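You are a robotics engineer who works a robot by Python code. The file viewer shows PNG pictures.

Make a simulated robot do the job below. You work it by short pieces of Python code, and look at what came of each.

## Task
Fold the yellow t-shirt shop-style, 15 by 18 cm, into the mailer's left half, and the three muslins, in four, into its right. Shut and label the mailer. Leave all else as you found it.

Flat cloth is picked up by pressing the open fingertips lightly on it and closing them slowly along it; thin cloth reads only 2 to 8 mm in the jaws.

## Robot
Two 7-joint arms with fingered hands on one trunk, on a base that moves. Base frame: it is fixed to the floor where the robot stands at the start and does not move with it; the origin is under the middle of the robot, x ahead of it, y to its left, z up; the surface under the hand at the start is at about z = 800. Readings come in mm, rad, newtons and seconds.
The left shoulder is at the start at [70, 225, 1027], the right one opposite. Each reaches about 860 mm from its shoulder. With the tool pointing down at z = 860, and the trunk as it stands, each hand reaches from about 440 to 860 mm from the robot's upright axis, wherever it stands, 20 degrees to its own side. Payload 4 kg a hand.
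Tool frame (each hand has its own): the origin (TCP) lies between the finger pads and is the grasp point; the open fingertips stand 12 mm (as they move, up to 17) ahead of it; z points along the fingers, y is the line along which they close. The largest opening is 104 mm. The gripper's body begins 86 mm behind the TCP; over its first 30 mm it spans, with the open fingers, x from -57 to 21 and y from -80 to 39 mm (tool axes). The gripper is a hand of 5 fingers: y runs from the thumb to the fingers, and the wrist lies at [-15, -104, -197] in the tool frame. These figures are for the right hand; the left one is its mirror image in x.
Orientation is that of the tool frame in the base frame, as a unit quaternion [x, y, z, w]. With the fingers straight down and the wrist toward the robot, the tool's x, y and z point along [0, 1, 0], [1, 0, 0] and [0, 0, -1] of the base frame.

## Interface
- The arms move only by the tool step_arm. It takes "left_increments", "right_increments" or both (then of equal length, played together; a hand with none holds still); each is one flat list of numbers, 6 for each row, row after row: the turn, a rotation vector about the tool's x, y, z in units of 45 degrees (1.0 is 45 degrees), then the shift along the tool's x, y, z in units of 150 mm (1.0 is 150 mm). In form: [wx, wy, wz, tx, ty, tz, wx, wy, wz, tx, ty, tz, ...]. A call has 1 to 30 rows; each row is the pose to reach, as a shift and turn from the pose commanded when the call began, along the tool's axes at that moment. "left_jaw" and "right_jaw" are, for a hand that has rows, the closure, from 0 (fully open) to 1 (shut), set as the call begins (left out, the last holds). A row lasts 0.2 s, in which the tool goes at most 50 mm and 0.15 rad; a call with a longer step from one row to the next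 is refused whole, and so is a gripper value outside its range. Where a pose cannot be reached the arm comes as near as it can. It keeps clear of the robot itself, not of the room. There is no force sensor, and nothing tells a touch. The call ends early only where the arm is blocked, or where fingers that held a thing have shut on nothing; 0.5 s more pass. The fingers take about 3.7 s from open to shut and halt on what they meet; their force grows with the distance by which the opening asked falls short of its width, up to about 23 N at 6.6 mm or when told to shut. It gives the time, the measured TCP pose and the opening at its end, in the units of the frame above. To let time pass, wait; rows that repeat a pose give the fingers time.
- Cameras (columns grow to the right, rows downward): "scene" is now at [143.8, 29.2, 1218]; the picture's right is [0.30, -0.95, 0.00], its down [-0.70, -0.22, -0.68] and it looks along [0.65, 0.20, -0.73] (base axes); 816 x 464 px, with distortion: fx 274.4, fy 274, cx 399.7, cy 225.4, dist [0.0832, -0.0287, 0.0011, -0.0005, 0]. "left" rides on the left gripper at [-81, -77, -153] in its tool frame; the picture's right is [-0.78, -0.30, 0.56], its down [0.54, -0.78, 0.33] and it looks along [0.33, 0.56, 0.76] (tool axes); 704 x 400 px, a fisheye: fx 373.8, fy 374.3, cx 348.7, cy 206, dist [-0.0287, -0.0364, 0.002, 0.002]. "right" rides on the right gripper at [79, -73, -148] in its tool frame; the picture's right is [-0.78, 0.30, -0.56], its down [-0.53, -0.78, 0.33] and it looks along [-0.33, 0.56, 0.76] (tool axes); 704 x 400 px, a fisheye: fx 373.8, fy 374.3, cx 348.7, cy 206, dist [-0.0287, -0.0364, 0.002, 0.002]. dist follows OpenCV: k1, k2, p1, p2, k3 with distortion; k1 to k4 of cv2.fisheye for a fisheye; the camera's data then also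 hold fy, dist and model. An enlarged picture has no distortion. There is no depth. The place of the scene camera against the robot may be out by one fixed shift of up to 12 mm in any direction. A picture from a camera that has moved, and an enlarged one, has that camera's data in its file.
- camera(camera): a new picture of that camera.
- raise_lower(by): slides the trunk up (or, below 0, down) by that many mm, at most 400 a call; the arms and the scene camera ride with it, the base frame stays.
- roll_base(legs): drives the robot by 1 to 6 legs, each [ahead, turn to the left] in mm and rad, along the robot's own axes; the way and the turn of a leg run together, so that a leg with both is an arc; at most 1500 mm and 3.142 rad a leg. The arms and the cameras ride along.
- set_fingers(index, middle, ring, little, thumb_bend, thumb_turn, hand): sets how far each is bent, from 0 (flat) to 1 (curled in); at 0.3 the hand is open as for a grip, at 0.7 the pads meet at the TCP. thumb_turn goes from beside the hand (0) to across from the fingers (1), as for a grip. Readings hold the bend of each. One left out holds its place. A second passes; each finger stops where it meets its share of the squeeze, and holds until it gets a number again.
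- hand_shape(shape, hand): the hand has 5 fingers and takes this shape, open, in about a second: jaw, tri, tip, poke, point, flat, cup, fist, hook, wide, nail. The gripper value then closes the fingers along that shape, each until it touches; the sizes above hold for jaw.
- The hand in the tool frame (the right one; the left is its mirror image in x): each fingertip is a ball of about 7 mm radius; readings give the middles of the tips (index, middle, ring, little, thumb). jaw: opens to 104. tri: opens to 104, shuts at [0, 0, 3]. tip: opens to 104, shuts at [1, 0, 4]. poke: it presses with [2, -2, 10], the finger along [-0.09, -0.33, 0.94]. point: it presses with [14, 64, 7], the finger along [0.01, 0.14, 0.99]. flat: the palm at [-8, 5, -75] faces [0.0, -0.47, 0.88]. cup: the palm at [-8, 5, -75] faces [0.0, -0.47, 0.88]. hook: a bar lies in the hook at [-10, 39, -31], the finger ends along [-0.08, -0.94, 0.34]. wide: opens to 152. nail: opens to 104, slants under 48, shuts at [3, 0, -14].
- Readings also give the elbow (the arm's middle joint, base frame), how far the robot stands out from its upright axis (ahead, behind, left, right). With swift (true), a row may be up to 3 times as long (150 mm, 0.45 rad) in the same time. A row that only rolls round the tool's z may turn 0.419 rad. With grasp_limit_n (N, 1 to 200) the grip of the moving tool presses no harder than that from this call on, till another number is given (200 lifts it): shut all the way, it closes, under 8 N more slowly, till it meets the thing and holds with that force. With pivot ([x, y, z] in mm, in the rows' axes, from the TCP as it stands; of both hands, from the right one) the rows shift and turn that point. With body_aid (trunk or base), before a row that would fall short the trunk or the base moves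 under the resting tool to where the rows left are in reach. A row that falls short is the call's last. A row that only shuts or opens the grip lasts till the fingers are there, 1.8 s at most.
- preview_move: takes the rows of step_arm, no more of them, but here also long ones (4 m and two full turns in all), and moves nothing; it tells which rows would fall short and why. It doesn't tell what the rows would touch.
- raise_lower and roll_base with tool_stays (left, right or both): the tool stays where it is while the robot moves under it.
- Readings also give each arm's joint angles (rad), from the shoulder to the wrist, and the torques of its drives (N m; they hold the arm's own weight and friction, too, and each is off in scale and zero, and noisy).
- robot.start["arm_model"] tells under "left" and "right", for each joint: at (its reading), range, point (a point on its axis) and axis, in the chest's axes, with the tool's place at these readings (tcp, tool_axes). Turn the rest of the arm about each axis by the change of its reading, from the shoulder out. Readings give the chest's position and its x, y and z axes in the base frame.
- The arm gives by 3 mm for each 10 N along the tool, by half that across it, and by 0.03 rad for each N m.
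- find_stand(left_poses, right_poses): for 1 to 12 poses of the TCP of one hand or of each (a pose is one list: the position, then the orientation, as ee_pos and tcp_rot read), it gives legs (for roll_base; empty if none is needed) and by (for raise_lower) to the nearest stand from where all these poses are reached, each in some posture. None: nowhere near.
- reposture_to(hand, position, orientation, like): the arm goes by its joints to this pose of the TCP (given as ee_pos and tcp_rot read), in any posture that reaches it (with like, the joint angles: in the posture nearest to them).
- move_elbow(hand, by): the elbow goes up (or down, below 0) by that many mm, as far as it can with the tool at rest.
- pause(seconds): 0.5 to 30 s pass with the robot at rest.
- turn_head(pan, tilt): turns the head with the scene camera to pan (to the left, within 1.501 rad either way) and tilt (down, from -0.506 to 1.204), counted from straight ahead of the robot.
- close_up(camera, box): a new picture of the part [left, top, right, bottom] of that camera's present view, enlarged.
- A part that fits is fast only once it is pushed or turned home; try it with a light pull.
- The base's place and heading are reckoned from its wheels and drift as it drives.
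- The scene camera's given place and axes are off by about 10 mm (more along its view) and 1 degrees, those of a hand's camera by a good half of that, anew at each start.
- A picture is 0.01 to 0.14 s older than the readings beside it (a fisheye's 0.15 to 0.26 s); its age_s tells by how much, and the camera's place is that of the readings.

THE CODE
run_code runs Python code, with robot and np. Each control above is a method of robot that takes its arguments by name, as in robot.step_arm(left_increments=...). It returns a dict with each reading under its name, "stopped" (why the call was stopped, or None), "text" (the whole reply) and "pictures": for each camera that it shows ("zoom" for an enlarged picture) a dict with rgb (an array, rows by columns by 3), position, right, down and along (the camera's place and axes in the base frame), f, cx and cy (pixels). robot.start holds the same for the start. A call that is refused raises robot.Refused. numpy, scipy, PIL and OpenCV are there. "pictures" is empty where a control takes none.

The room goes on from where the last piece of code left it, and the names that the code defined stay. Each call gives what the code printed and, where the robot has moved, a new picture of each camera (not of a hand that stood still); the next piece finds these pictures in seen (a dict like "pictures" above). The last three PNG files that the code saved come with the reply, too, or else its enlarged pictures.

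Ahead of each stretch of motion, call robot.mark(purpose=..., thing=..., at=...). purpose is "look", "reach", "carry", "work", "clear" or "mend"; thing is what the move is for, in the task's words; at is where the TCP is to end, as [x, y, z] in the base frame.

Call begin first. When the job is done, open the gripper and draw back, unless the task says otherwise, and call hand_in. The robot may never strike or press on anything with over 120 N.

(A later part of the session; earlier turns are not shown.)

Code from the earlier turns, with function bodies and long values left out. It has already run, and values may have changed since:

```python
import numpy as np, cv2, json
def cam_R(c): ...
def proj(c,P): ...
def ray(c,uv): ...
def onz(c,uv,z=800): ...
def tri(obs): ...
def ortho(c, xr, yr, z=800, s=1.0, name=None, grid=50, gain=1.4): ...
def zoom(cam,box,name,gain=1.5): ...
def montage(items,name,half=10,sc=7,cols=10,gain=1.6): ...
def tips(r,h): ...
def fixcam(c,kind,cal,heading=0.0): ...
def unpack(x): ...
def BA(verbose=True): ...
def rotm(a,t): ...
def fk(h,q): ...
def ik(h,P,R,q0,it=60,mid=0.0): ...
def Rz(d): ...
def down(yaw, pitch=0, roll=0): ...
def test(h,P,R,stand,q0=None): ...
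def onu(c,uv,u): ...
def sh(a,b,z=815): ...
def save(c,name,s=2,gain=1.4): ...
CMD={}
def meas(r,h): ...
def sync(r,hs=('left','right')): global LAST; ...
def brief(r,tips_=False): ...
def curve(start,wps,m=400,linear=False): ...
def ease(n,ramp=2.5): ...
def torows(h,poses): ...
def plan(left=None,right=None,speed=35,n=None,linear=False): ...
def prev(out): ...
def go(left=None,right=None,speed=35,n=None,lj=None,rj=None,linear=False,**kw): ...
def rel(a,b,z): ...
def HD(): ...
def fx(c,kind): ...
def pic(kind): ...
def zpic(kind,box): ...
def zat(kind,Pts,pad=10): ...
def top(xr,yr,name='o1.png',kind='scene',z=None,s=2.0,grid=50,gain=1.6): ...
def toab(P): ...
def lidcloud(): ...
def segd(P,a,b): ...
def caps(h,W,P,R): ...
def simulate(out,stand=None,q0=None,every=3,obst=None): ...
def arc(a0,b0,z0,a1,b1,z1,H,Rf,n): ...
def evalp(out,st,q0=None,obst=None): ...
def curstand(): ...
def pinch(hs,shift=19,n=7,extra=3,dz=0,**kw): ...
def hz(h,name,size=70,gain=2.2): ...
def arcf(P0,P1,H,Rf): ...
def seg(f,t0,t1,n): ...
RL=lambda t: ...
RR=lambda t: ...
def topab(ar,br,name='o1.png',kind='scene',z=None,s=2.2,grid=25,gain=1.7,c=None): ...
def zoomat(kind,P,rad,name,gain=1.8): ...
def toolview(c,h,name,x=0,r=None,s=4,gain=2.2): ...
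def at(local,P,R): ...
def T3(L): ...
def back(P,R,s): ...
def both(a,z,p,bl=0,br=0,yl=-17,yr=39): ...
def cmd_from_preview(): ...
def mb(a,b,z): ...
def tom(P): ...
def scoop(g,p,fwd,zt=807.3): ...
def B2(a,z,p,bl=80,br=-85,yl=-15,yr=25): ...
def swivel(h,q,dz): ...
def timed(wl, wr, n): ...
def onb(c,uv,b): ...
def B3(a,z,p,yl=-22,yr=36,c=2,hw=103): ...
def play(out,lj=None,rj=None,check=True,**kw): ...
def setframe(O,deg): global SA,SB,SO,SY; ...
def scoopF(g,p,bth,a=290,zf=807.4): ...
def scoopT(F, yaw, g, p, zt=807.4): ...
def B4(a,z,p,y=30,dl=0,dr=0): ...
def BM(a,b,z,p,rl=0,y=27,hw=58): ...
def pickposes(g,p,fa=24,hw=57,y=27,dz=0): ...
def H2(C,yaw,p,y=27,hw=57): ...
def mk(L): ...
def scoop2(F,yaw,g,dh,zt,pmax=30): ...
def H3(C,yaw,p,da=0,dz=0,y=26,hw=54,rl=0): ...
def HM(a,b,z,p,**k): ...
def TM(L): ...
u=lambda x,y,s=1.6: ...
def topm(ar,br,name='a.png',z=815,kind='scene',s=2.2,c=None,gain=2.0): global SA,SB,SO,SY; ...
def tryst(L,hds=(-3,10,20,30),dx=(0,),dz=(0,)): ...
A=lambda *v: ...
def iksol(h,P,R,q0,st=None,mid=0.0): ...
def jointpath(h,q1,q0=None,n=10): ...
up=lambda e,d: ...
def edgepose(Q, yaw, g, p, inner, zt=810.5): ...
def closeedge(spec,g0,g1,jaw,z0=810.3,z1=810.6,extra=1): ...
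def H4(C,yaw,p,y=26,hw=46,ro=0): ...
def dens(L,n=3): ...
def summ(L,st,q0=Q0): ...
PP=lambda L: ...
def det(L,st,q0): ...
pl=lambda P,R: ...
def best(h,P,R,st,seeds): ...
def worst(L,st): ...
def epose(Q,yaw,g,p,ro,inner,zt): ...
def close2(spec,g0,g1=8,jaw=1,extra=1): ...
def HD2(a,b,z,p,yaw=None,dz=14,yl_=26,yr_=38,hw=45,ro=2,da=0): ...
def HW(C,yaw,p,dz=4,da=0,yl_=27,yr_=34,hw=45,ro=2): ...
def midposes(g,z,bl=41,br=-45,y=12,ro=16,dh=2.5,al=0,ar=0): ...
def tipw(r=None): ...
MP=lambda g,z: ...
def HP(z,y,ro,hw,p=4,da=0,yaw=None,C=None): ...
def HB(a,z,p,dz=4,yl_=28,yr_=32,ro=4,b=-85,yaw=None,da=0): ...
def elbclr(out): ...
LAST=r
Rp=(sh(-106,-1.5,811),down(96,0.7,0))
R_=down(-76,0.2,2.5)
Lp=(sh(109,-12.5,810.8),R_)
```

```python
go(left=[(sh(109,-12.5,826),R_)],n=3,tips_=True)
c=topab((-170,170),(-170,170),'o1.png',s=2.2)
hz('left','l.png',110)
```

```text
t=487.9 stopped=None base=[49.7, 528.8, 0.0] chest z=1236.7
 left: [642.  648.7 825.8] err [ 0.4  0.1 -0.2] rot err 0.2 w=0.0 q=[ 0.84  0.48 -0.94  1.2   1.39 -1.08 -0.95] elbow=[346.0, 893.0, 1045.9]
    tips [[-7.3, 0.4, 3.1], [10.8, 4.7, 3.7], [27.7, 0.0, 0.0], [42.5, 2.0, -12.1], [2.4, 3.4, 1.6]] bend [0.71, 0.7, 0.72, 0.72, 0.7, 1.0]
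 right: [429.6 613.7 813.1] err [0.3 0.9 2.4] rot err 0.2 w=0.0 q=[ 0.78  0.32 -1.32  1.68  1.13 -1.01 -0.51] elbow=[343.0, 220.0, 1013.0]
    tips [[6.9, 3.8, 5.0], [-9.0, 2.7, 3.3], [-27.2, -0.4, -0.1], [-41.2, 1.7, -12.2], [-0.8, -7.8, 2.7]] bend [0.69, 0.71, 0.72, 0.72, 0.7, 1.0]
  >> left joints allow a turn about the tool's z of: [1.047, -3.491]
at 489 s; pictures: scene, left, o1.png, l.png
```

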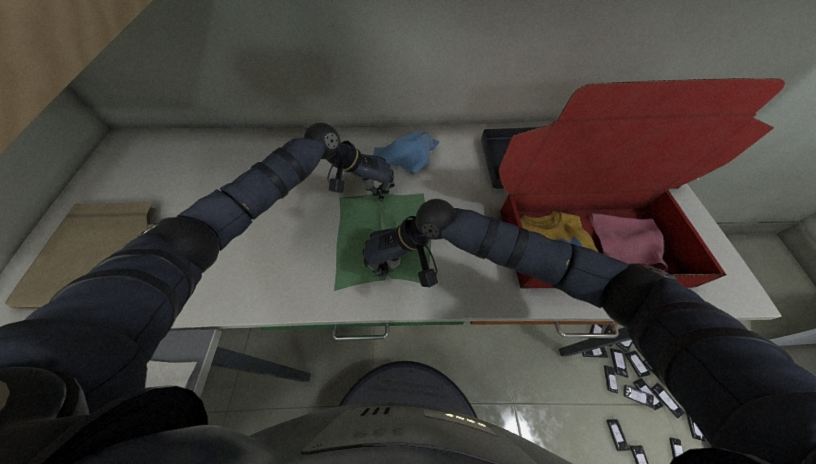

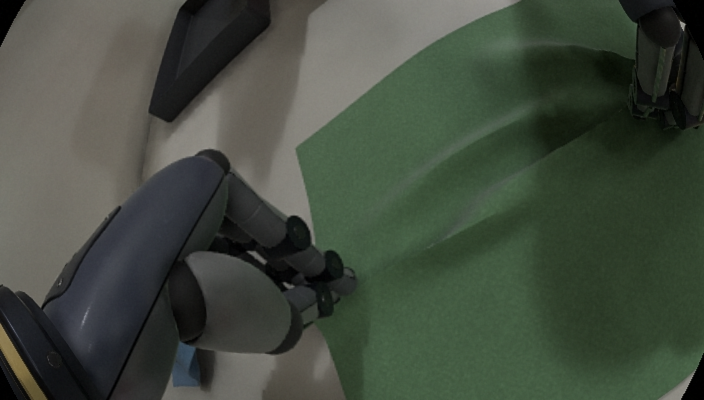

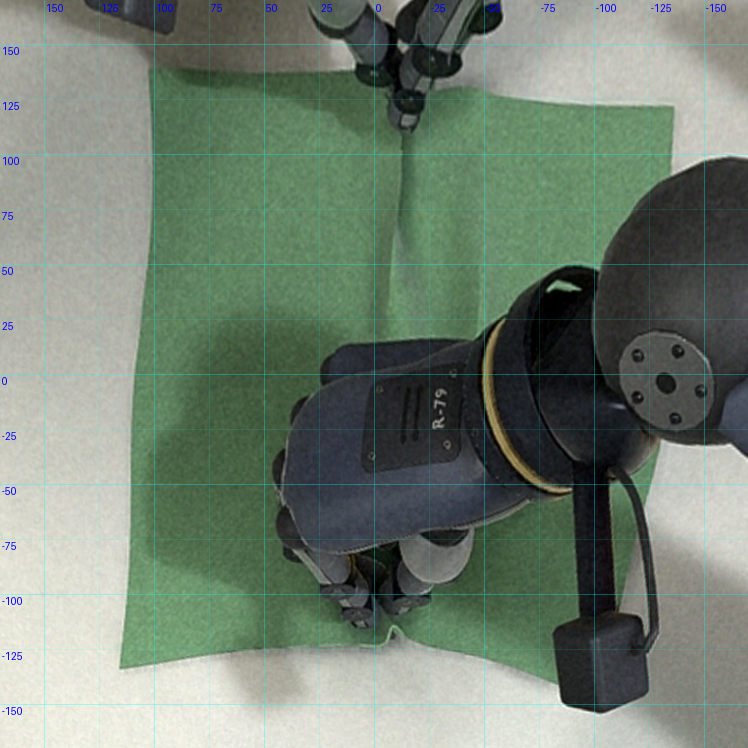

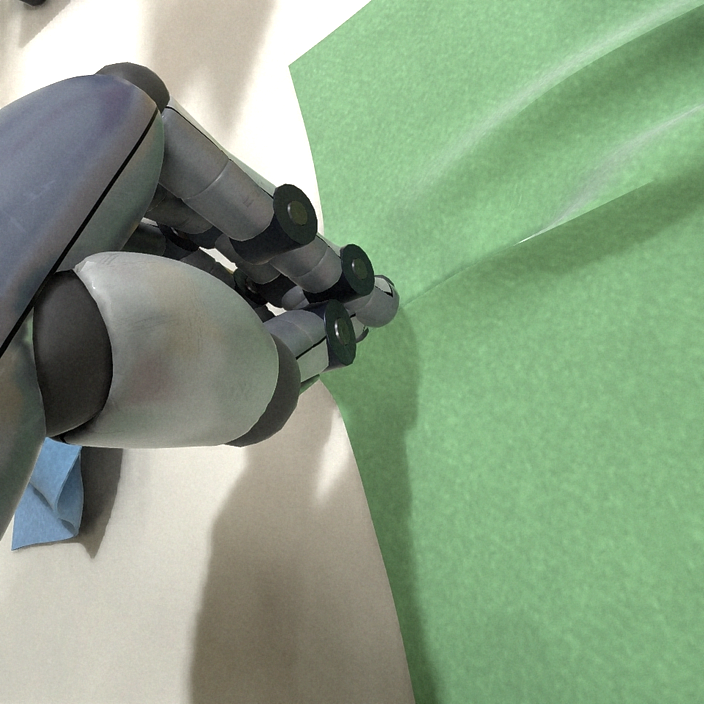

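```python
def LP(g,z,dh=-3.2,a=106,b=-17,yaw=-77):
    p=max(-7,np.degrees(np.arcsin(dh/(2*g)))); R=down(yaw,p,0); P,_=at([0,0,3.6],sh(a,b),R); P[2]=z; return P,R
play({'left':[LP(37.5,z,a=a,b=b) for z,a,b in ((827,108.5,-13),(828,108,-14),(828,107.5,-15),(828,107,-16),(827,106.5,-16.5),(826,106,-17),(825,106,-17),(824,106,-17),(823,106,-17),(822,106,-17),(821,106,-17))]},lj=0.42,show=False)
go(left=[LP(37.5,810.6)],n=3,tips_=True); tipw()
c=topab((-170,170),(-170,170),'o1.png',s=2.2)
hz('left','l.png',110)
```

```text
t=492.7 stopped=None base=[49.7, 528.8, 0.0] chest z=1236.7
 left: [640.1 642.5 813.5] err [ 0.4 -0.9  2.9] rot err 0.7 w=60.2 q=[ 0.86  0.43 -0.96  1.12  1.38 -1.12 -0.97] elbow=[355.0, 877.0, 1046.0]
    tips [[-5.8, 36.9, 4.1], [10.9, 35.8, 3.7], [28.2, 38.1, -0.7], [42.4, 40.2, -12.7], [0.1, -38.1, 2.7]] bend [0.48, 0.48, 0.47, 0.47, 0.46, 1.0]
 right: [429.5 613.7 813.1] err [0.2 0.9 2.4] rot err 0.3 w=0.0 q=[ 0.78  0.32 -1.32  1.68  1.13 -1.01 -0.51] elbow=[343.0, 220.0, 1013.0]
    tips [[6.9, 3.8, 5.0], [-9.0, 2.7, 3.3], [-27.2, -0.4, -0.1], [-41.2, 1.7, -12.2], [-0.8, -7.8, 2.7]] bend [0.69, 0.71, 0.72, 0.72, 0.7, 1.0]
  >> left joints allow a turn about the tool's z of: [0.698, -3.316]
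left [[642.5, 605.4, 808.1], [658.6, 610.1, 808.6], [675.9, 611.5, 813.1], [690.3, 612.1, 825.1], [631.9, 679.8, 812.1]]
right [[422.3, 616.8, 808.1], [438.2, 617.3, 809.8], [456.6, 616.1, 813.3], [470.3, 619.5, 825.4], [431.1, 606.0, 810.3]]
at 493 s; pictures: scene, left, o1.png, l.png
```

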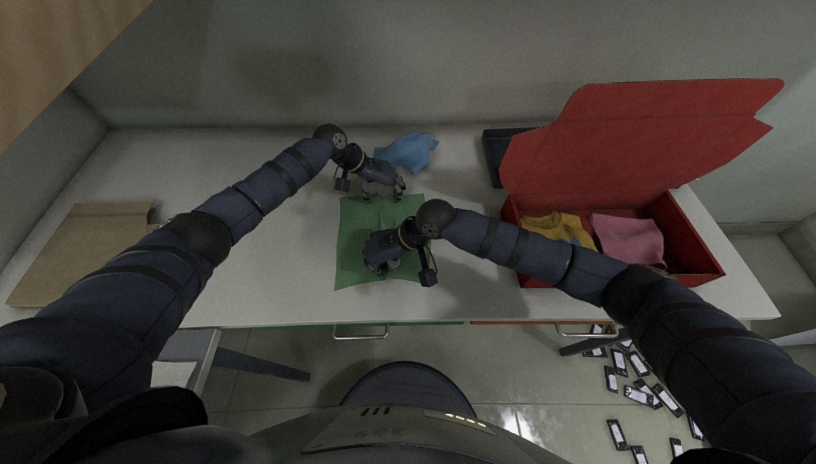

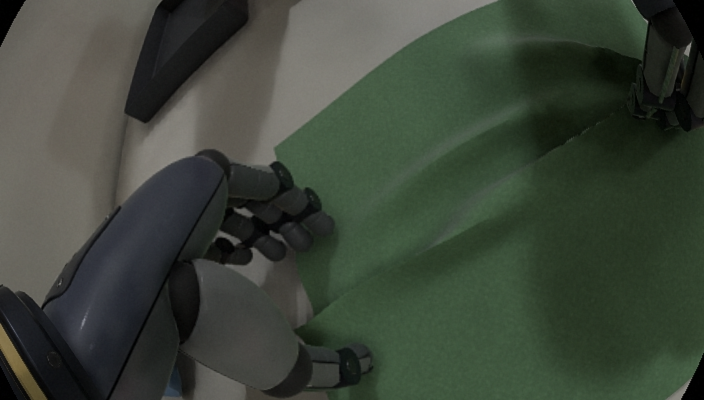

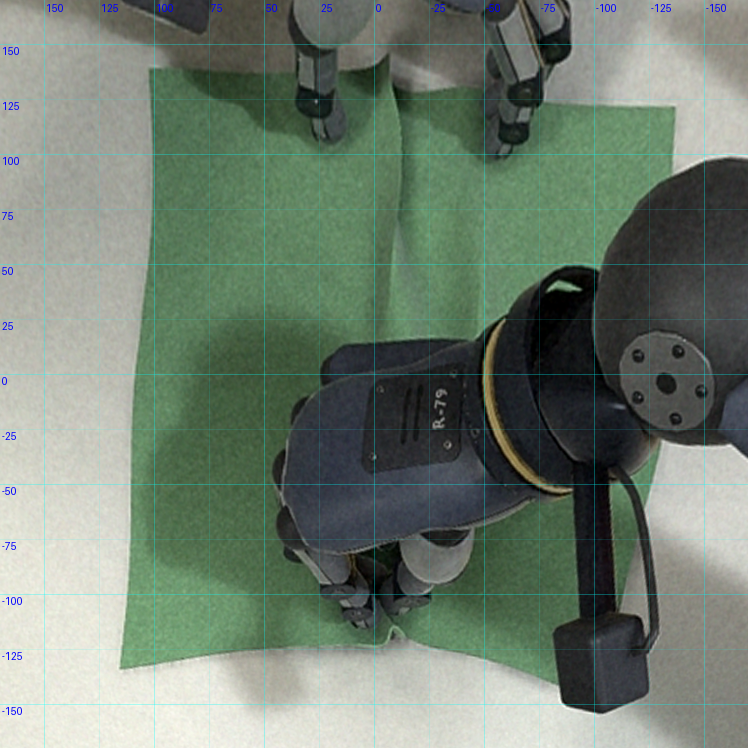

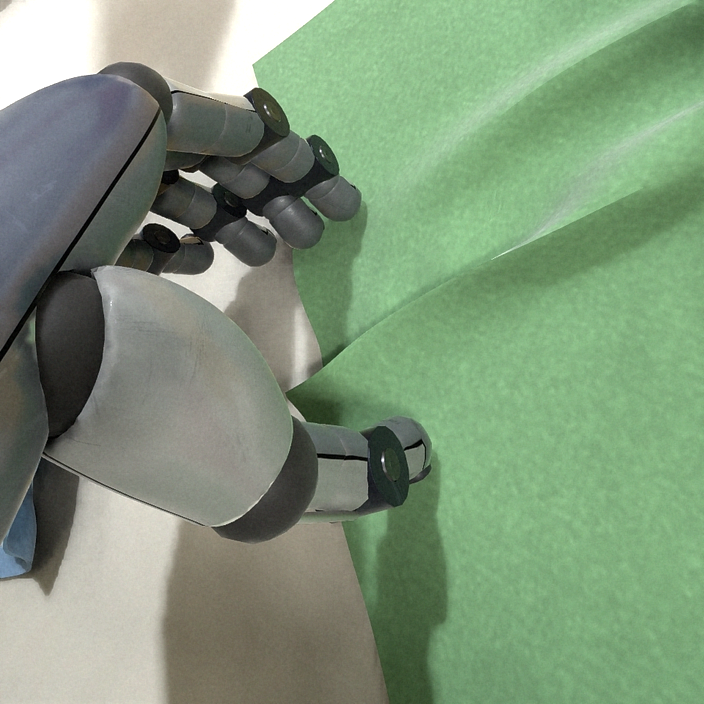

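```python
gs=[max(8,37.5-2.8*(i+.9)) for i in range(12)]
play({'left':[LP(g,810.5,dh=-2.4) for g in gs]},lj=1,tips_=True)
c=topab((-170,170),(-170,170),'o1.png',s=2.2)
hz('left','l.png',110)
```

```text
t=495.6 stopped=None base=[49.7, 528.8, 0.0] chest z=1236.6
 left: [640.1 643.1 812.5] err [ 0.3 -0.   2. ] rot err 0.2 w=0.0 q=[ 0.9   0.4  -1.    1.1   1.32 -1.16 -0.91] elbow=[365.0, 869.0, 1053.0]
    tips [[-7.5, -1.7, 3.2], [11.2, 2.2, 4.1], [27.9, 0.8, -0.1], [42.6, 2.0, -12.2], [1.7, -0.2, 1.9]] bend [0.71, 0.71, 0.72, 0.72, 0.7, 1.0]
 right: [429.5 613.7 813.1] err [0.2 0.9 2.4] rot err 0.2 w=0.0 q=[ 0.78  0.32 -1.32  1.68  1.13 -1.01 -0.51] elbow=[343.0, 220.0, 1013.0]
    tips [[6.9, 3.8, 5.0], [-9.0, 2.7, 3.3], [-27.2, -0.4, -0.1], [-41.2, 1.7, -12.2], [-0.8, -7.8, 2.7]] bend [0.69, 0.71, 0.72, 0.72, 0.7, 1.0]
  >> left joints allow a turn about the tool's z of: [0.698, -3.142]
at 499 s; pictures: scene, left, o1.png, l.png
```

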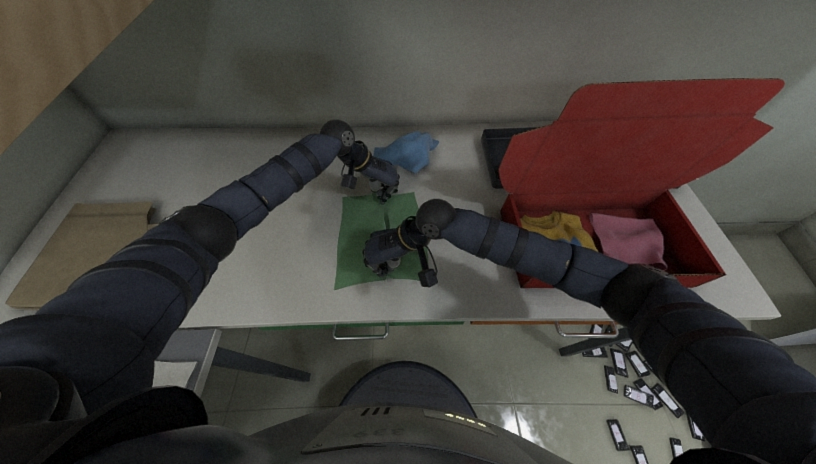

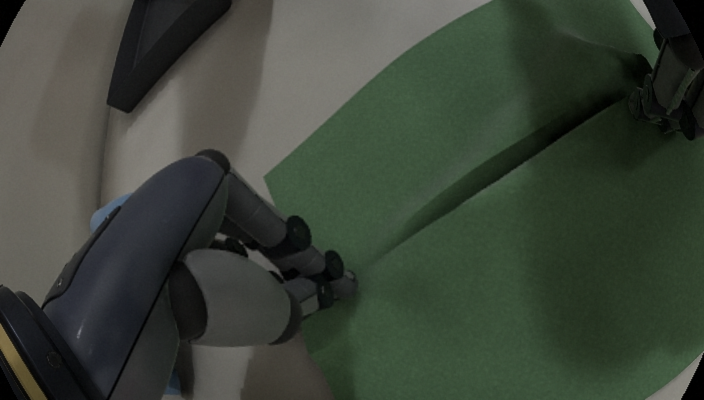

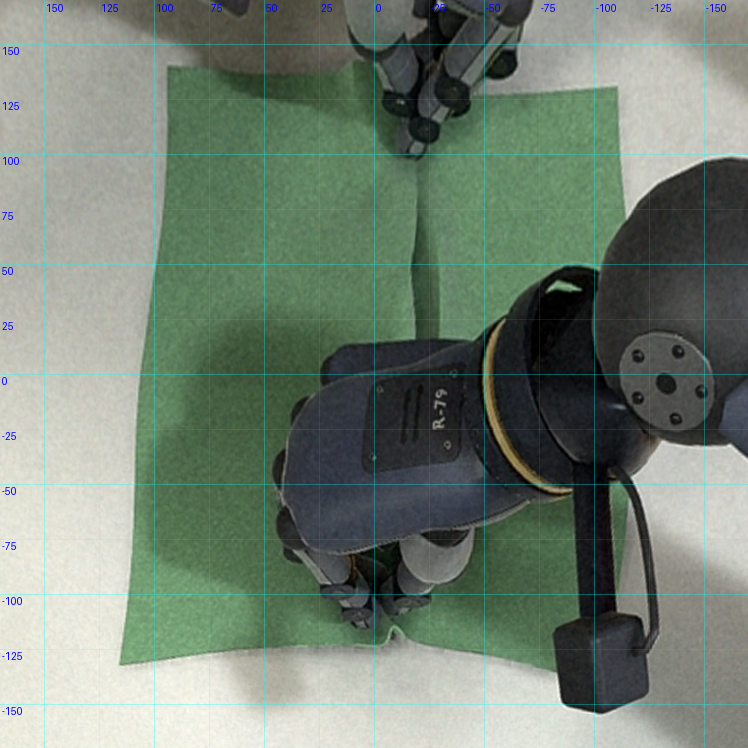

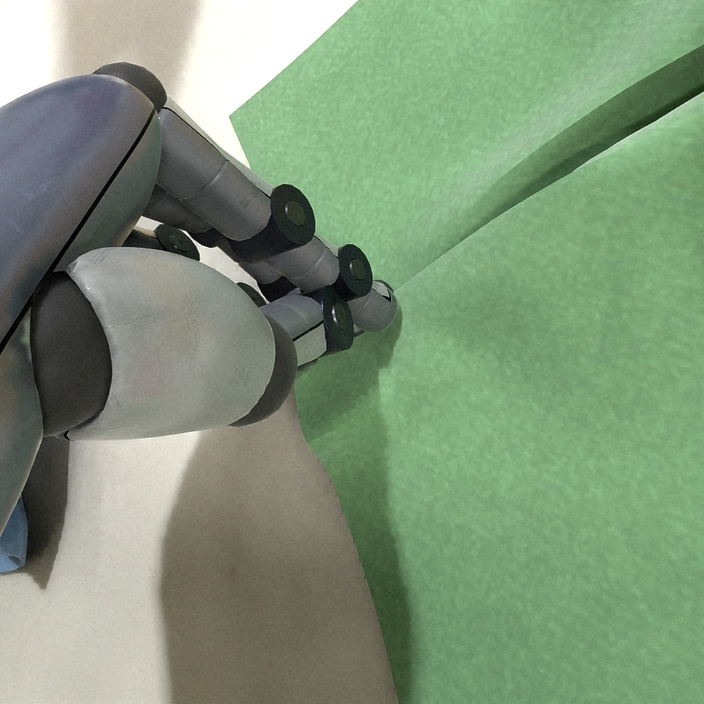

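```python
rows=[LP(25,z,dh=-1,a=a,b=b) for z,a,b in ((817,106,-17),(822,105,-15),(824,104,-11),(824,102,-7),(823,101,-4),(822,100,-3),(821,100,-3))]
play({'left':rows},lj=0.65,show=False)
c=topab((-170,170),(-170,170),'o1.png',s=2.2)
hz('left','l.png',130); brief(LAST,True)
```

```text
t=502.6 stopped=None base=[49.7, 528.8, 0.0] chest z=1236.7
 left: [630.7 655.9 821.1] err [-0.1  0.1  0.1] rot err 0.2 w=32.5 q=[ 0.84  0.49 -0.93  1.19  1.4  -1.13 -0.96] elbow=[345.0, 894.0, 1045.0]
    tips [[-6.3, 25.3, 4.5], [11.4, 24.5, 3.4], [28.3, 25.9, 0.4], [42.6, 28.1, -12.5], [-1.0, -26.9, 3.2]] bend [0.56, 0.56, 0.56, 0.56, 0.57, 1.0]
 right: [429.5 613.7 813.1] err [0.2 0.9 2.4] rot err 0.2 w=0.0 q=[ 0.78  0.32 -1.32  1.68  1.13 -1.01 -0.51] elbow=[343.0, 220.0, 1013.0]
    tips [[6.9, 3.8, 5.0], [-9.0, 2.7, 3.3], [-27.2, -0.4, -0.1], [-41.2, 1.7, -12.2], [-0.8, -7.8, 2.7]] bend [0.69, 0.71, 0.72, 0.72, 0.7, 1.0]
  >> left joints allow a turn about the tool's z of: [0.873, -3.491]
at 503 s; pictures: scene, left, o1.png, l.png
```

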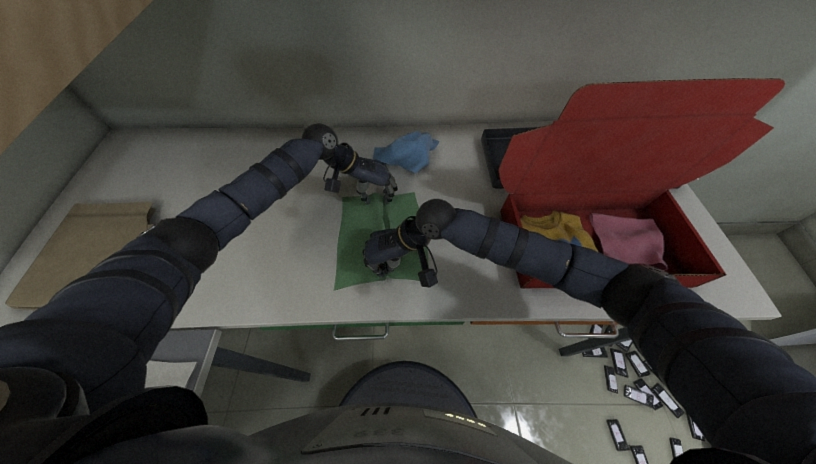

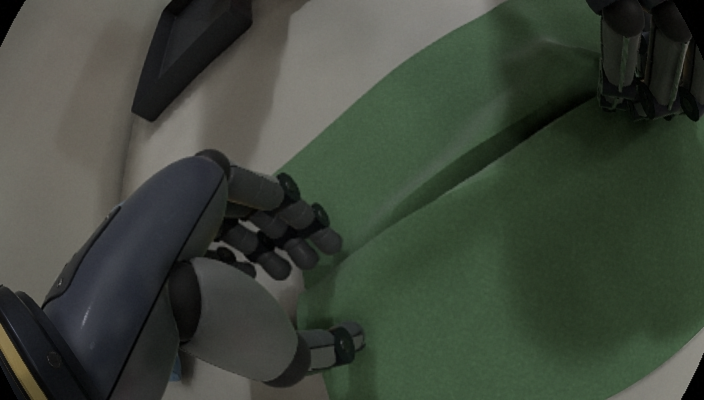

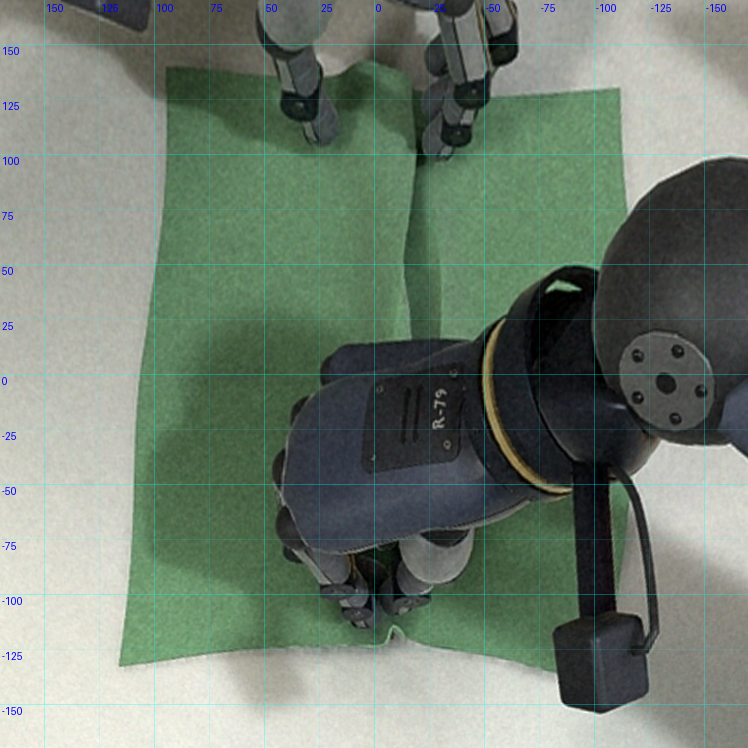

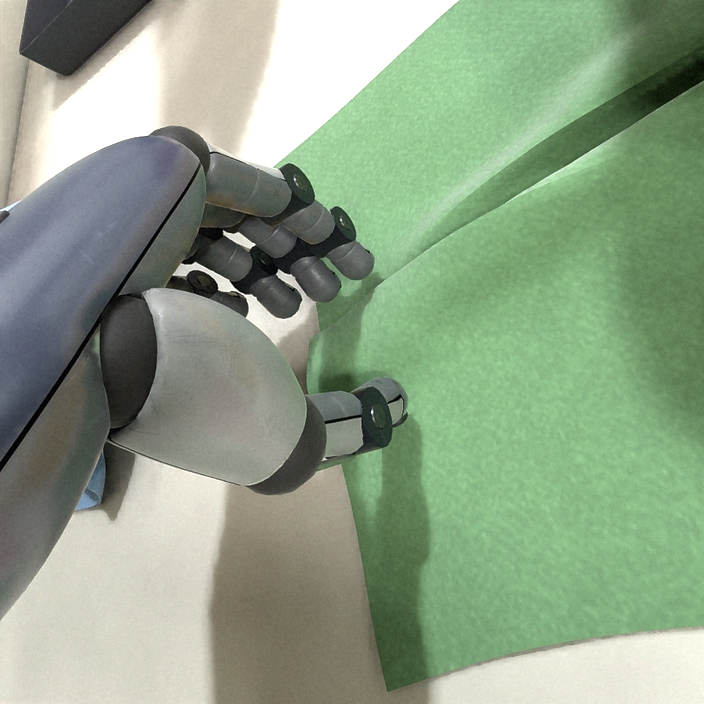

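```python
go(left=[LP(26,810.8,dh=-0.8,a=100,b=-4)],n=3,show=False)
gs=[min(57,26+2.8*(i+.9)) for i in range(12)]
play({'left':[LP(g,810.8-max(0,g-45)*0.08,dh=-0.8,a=100,b=-4) for g in gs]},lj=0.04,tips_=True); tipw()
c=topab((-170,170),(-170,170),'o1.png',s=2.2)
hz('left','l.png',150)
```

```text
t=506.6 stopped=None base=[49.7, 528.8, 0.0] chest z=1236.7
 left: [631.6 654.7 812.6] err [ 0.6 -0.2  2.8] rot err 0.7 w=96.9 q=[ 0.82  0.48 -0.92  1.17  1.41 -1.11 -1.  ] elbow=[343.0, 892.0, 1041.0]
    tips [[-5.7, 56.3, 3.8], [11.1, 56.3, 4.7], [27.7, 56.5, 0.4], [43.1, 56.3, -18.0], [-0.1, -57.5, 2.1]] bend [0.32, 0.32, 0.32, 0.32, 0.33, 0.97]
 right: [429.5 613.7 813.1] err [0.2 0.9 2.4] rot err 0.2 w=0.0 q=[ 0.78  0.32 -1.32  1.68  1.13 -1.01 -0.51] elbow=[343.0, 220.0, 1013.0]
    tips [[6.9, 3.8, 5.0], [-9.0, 2.7, 3.3], [-27.2, -0.4, -0.1], [-41.2, 1.7, -12.2], [-0.8, -7.8, 2.7]] bend [0.69, 0.71, 0.72, 0.72, 0.7, 1.0]
  >> left joints allow a turn about the tool's z of: [0.873, -3.491]
left [[638.6, 598.5, 808.9], [655.0, 602.3, 808.1], [671.2, 605.8, 812.5], [686.0, 609.4, 831.0], [618.7, 710.7, 810.3]]
right [[422.3, 616.8, 808.1], [438.2, 617.3, 809.9], [456.6, 616.1, 813.3], [470.3, 619.4, 825.4], [431.1, 606.1, 810.3]]
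at 507 s; pictures: scene, left, o1.png, l.png
```

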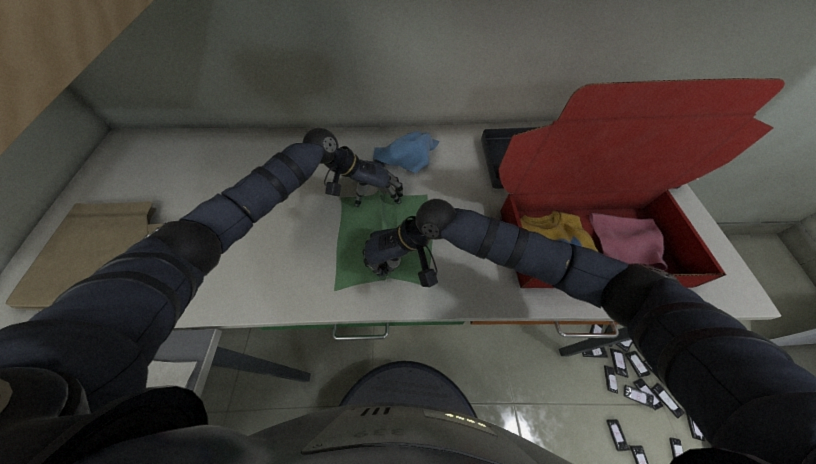

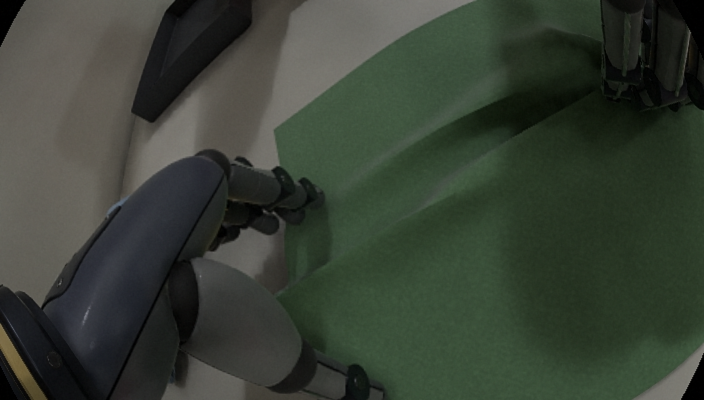

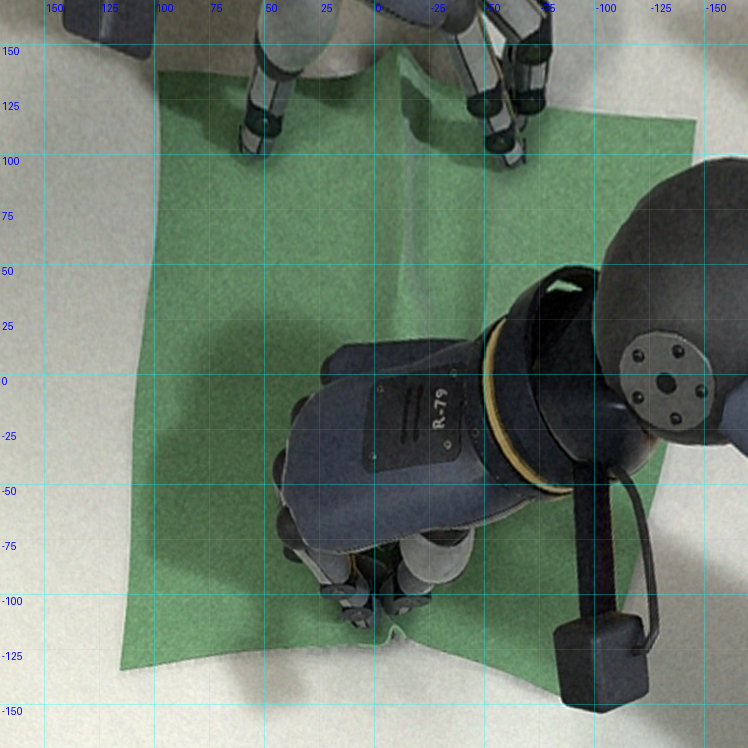

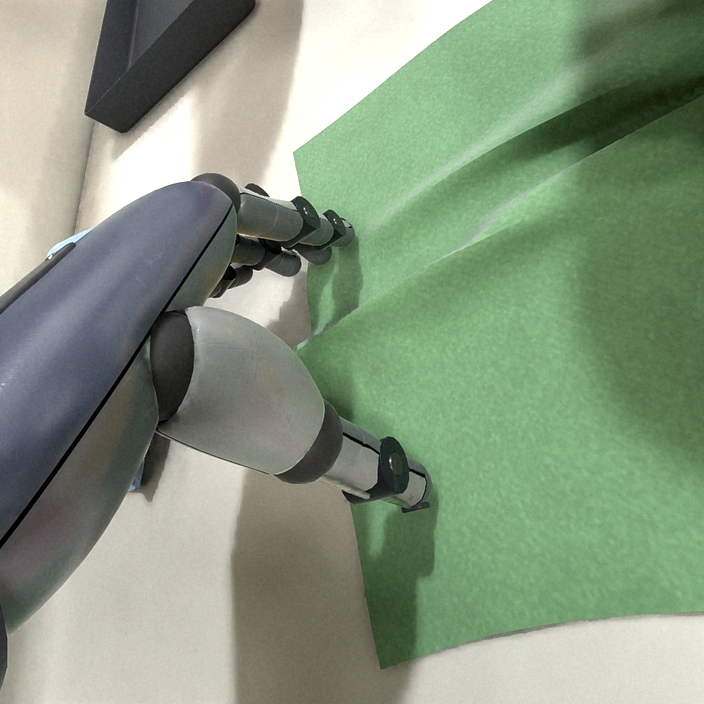

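```python
zs=[816,821,824,825,825,825,824,823,822,821,820]
rows=[LP(40,z,dh=-0.8,a=100+1.5*min(1,i/8),b=-4-18.5*min(1,max(0,(i-2)/7))) for i,z in enumerate(zs)]
play({'left':rows[:2]},show=False)
play({'left':rows[2:]},lj=0.55,show=False)
go(left=[LP(30.5,810,dh=-0.6,a=101.5,b=-22.5)],n=3,tips_=True); tipw()
c=topab((-170,170),(-170,170),'o1.png',s=2.2)
hz('left','l.png',130)
```

```text
t=510.5 stopped=None base=[49.7, 528.8, 0.0] chest z=1236.7
 left: [637.  636.3 812.7] err [ 0.5 -0.9  2.7] rot err 0.5 w=46.2 q=[ 0.84  0.43 -0.93  1.13  1.39 -1.11 -0.98] elbow=[351.0, 877.0, 1040.0]
    tips [[-6.5, 31.0, 3.5], [11.5, 29.6, 4.2], [27.2, 31.4, -0.8], [41.7, 32.8, -12.5], [0.4, -31.4, 2.8]] bend [0.52, 0.53, 0.52, 0.52, 0.53, 1.0]
 right: [429.5 613.7 813.1] err [0.2 0.9 2.4] rot err 0.2 w=0.0 q=[ 0.78  0.32 -1.32  1.68  1.13 -1.01 -0.51] elbow=[343.0, 220.0, 1013.0]
    tips [[6.9, 3.8, 5.0], [-9.0, 2.7, 3.3], [-27.2, -0.4, -0.1], [-41.2, 1.7, -12.2], [-0.8, -7.8, 2.7]] bend [0.69, 0.71, 0.72, 0.72, 0.7, 1.0]
  >> left joints allow a turn about the tool's z of: [0.873, -3.316]
left [[637.5, 604.6, 809.1], [654.8, 610.0, 808.4], [670.5, 611.7, 813.5], [684.9, 613.5, 825.3], [630.5, 667.0, 810.0]]
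right [[422.3, 616.8, 808.1], [438.2, 617.3, 809.9], [456.6, 616.1, 813.3], [470.3, 619.4, 825.4], [431.1, 606.1, 810.3]]
at 511 s; pictures: scene, left, o1.png, l.png
```

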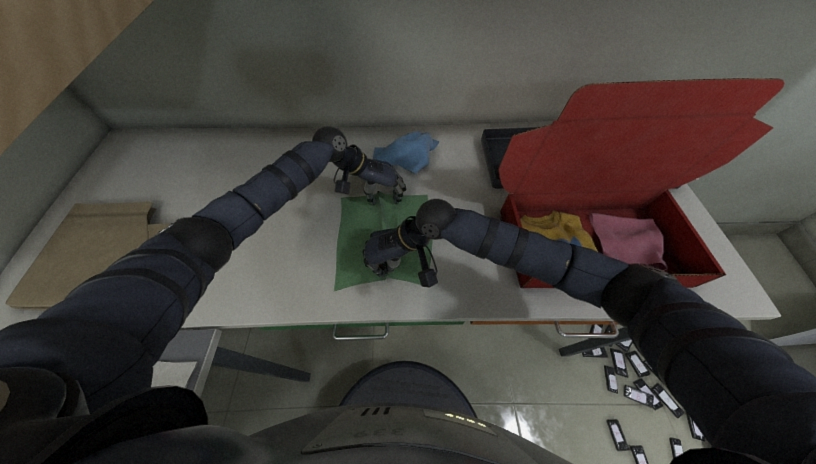

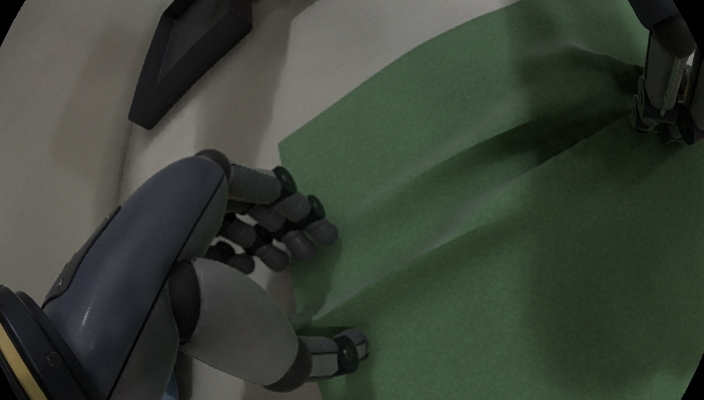

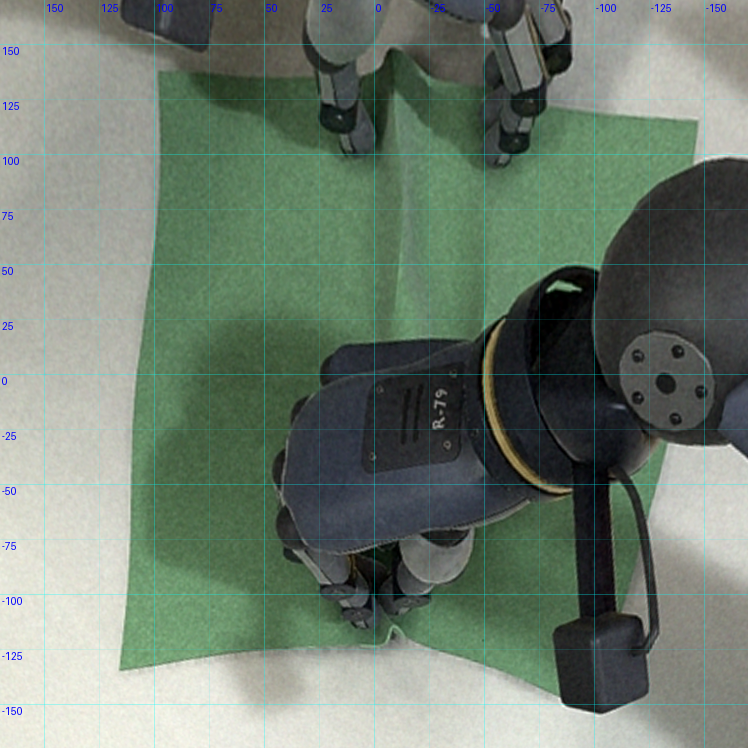

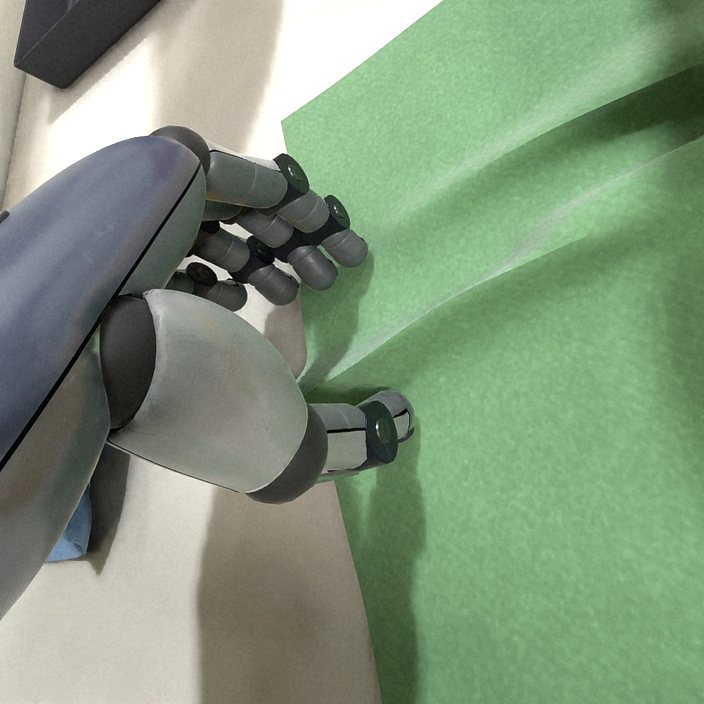

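```python
gs=[max(8,30.5-2.8*(i+.9)) for i in range(9)]
play({'left':[LP(g,810,dh=0.2,a=101.5,b=7-g) for g in gs]},lj=1,tips_=True)
c=topab((-170,170),(-170,170),'o1.png',s=2.2)
hz('left','l.png',130)
```

```text
t=512.8 stopped=None base=[49.7, 528.8, 0.0] chest z=1236.7
 left: [632.4 657.  813.8] err [ 0.6 -1.2  3.8] rot err 0.6 w=0.0 q=[ 0.81  0.48 -0.9   1.16  1.43 -1.11 -1.03] elbow=[341.0, 892.9, 1039.0]
    tips [[-6.2, 5.4, 4.6], [10.3, 5.0, 4.7], [28.2, 0.2, 1.5], [43.1, 2.6, -12.0], [-0.2, -12.2, 4.7]] bend [0.68, 0.7, 0.71, 0.72, 0.69, 1.0]
 right: [429.4 613.7 813.2] err [0.1 0.9 2.5] rot err 0.2 w=0.0 q=[ 0.78  0.32 -1.32  1.68  1.13 -1.01 -0.51] elbow=[343.0, 220.0, 1013.0]
    tips [[6.9, 3.8, 5.0], [-9.0, 2.7, 3.3], [-27.2, -0.4, -0.1], [-41.2, 1.7, -12.2], [-0.8, -7.8, 2.7]] bend [0.69, 0.71, 0.72, 0.72, 0.7, 1.0]
  >> left joints allow a turn about the tool's z of: [0.873, -3.491]
at 514 s; pictures: scene, left, o1.png, l.png
```

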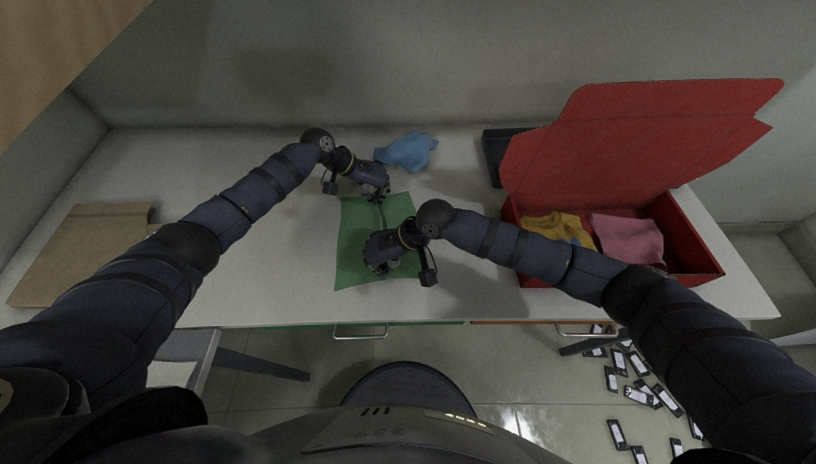

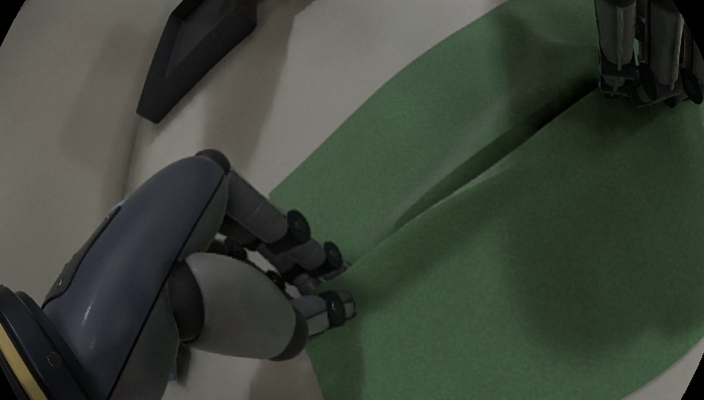

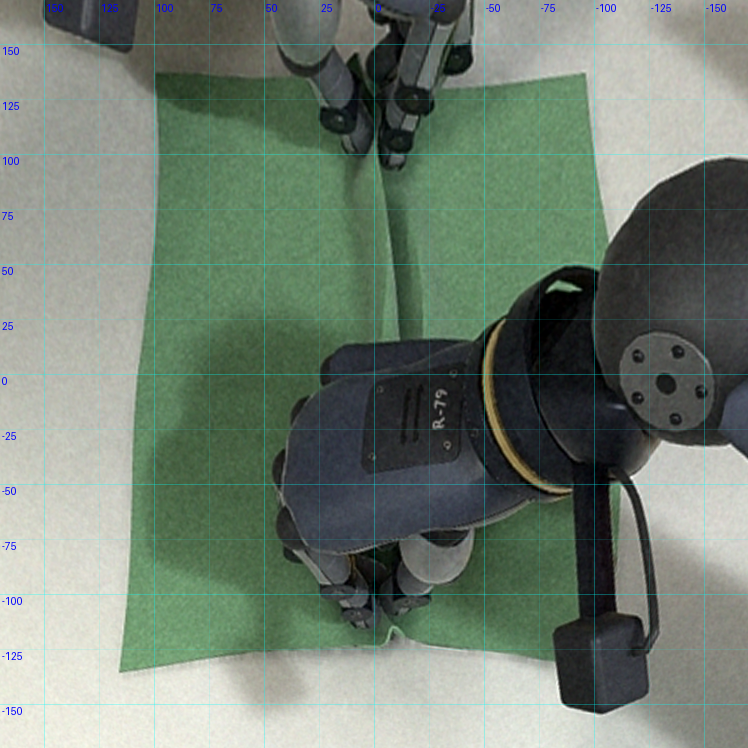

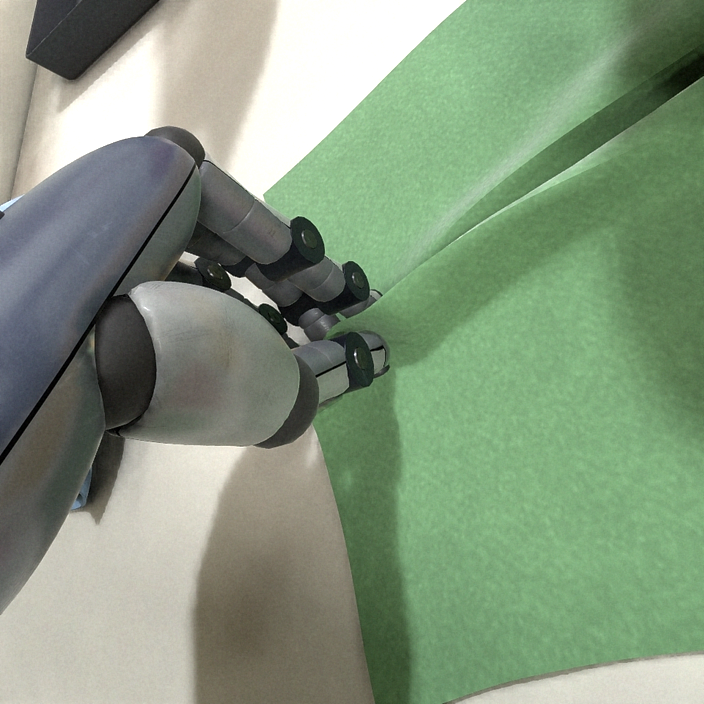

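```python
Pl0,Rl0=CMD['left']; Pr0,Rr0=CMD['right']; Cc0=(Pl0+Pr0)/2; dd=(Pl0-Pr0)[:2]; half=np.linalg.norm(dd)/2; th0=np.degrees(np.arctan2(dd[1],dd[0])); print(Cc0,half,th0)
def NF(x,y,z,th,dz=12,pl=0,pr=0,half=half):
    u=np.array([np.cos(np.radians(th)),np.sin(np.radians(th)),0]); C=A(x,y,z)
    return (C+u*half-[0,0,dz/2],down(-77+(th-th0)*0.7,pl,0)),(C-u*half+[0,0,dz/2],down(96+(th-th0),pr,0))
W=[NF(Cc0[0],Cc0[1],835,th0,dz=4),NF(531,655,900,10),NF(533,715,955,5,dz=14)]
out=timed([w[0] for w in W],[w[1] for w in W],12)
print(evalp(out,curstand()))
robot.mark(purpose='work',thing='green muslin',at=[float(v) for v in W[-1][0][0]])
play(out,tips_=True)
zoomat('scene',A(533,715,890),170,'s.png',1.8)
zl=hz('left','l.png',200); zr=hz('right','r.png',200)
```

```text
[530.569 635.515 810.35 ] 103.750161512207 12.650487175670445
({'left': [0, (0.62, 6), (66, 'wrist-cab')], 'right': [0, (0.46, 2), (99, 'fore-lid')]}, (71, 'cam-palm'), {'left': array([ 1.005,  0.649, -0.859,  1.283,  1.587, -1.392, -1.012]), 'right': array([ 1.043,  0.055, -1.269,  1.714,  1.091, -1.231, -0.046])})
t=516.4 stopped=None base=[49.7, 528.8, 0.0] chest z=1235.7
 left: [636.5 724.7 947.7] err [ 0.1  0.7 -0.3] rot err 0.3 w=0.0 q=[ 0.99  0.64 -0.83  1.29  1.57 -1.41 -1.01] elbow=[351.0, 940.0, 1098.0]
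    tips [[-8.4, 4.7, 4.3], [11.4, 0.7, 2.7], [28.2, 0.2, 1.5], [43.1, 1.0, -12.5], [-2.1, -8.5, 2.7]] bend [0.68, 0.71, 0.71, 0.72, 0.7, 1.0]
 right: [430.  706.8 962.8] err [0.4 0.8 0.8] rot err 0.3 w=0.0 q=[ 1.02  0.04 -1.24  1.72  1.08 -1.26 -0.05] elbow=[400.0, 308.0, 1069.0]
    tips [[6.9, 3.8, 5.0], [-9.0, 2.7, 3.3], [-27.2, -0.4, -0.1], [-41.2, 1.7, -12.2], [-0.8, -7.8, 2.7]] bend [0.69, 0.71, 0.72, 0.72, 0.7, 1.0]
  >> left joints allow a turn about the tool's z of: [1.92, -3.84] | right joints allow a turn about the tool's z of: [1.92, -1.396]
at 518 s; pictures: scene, right, left, s.png, l.png, r.png
```

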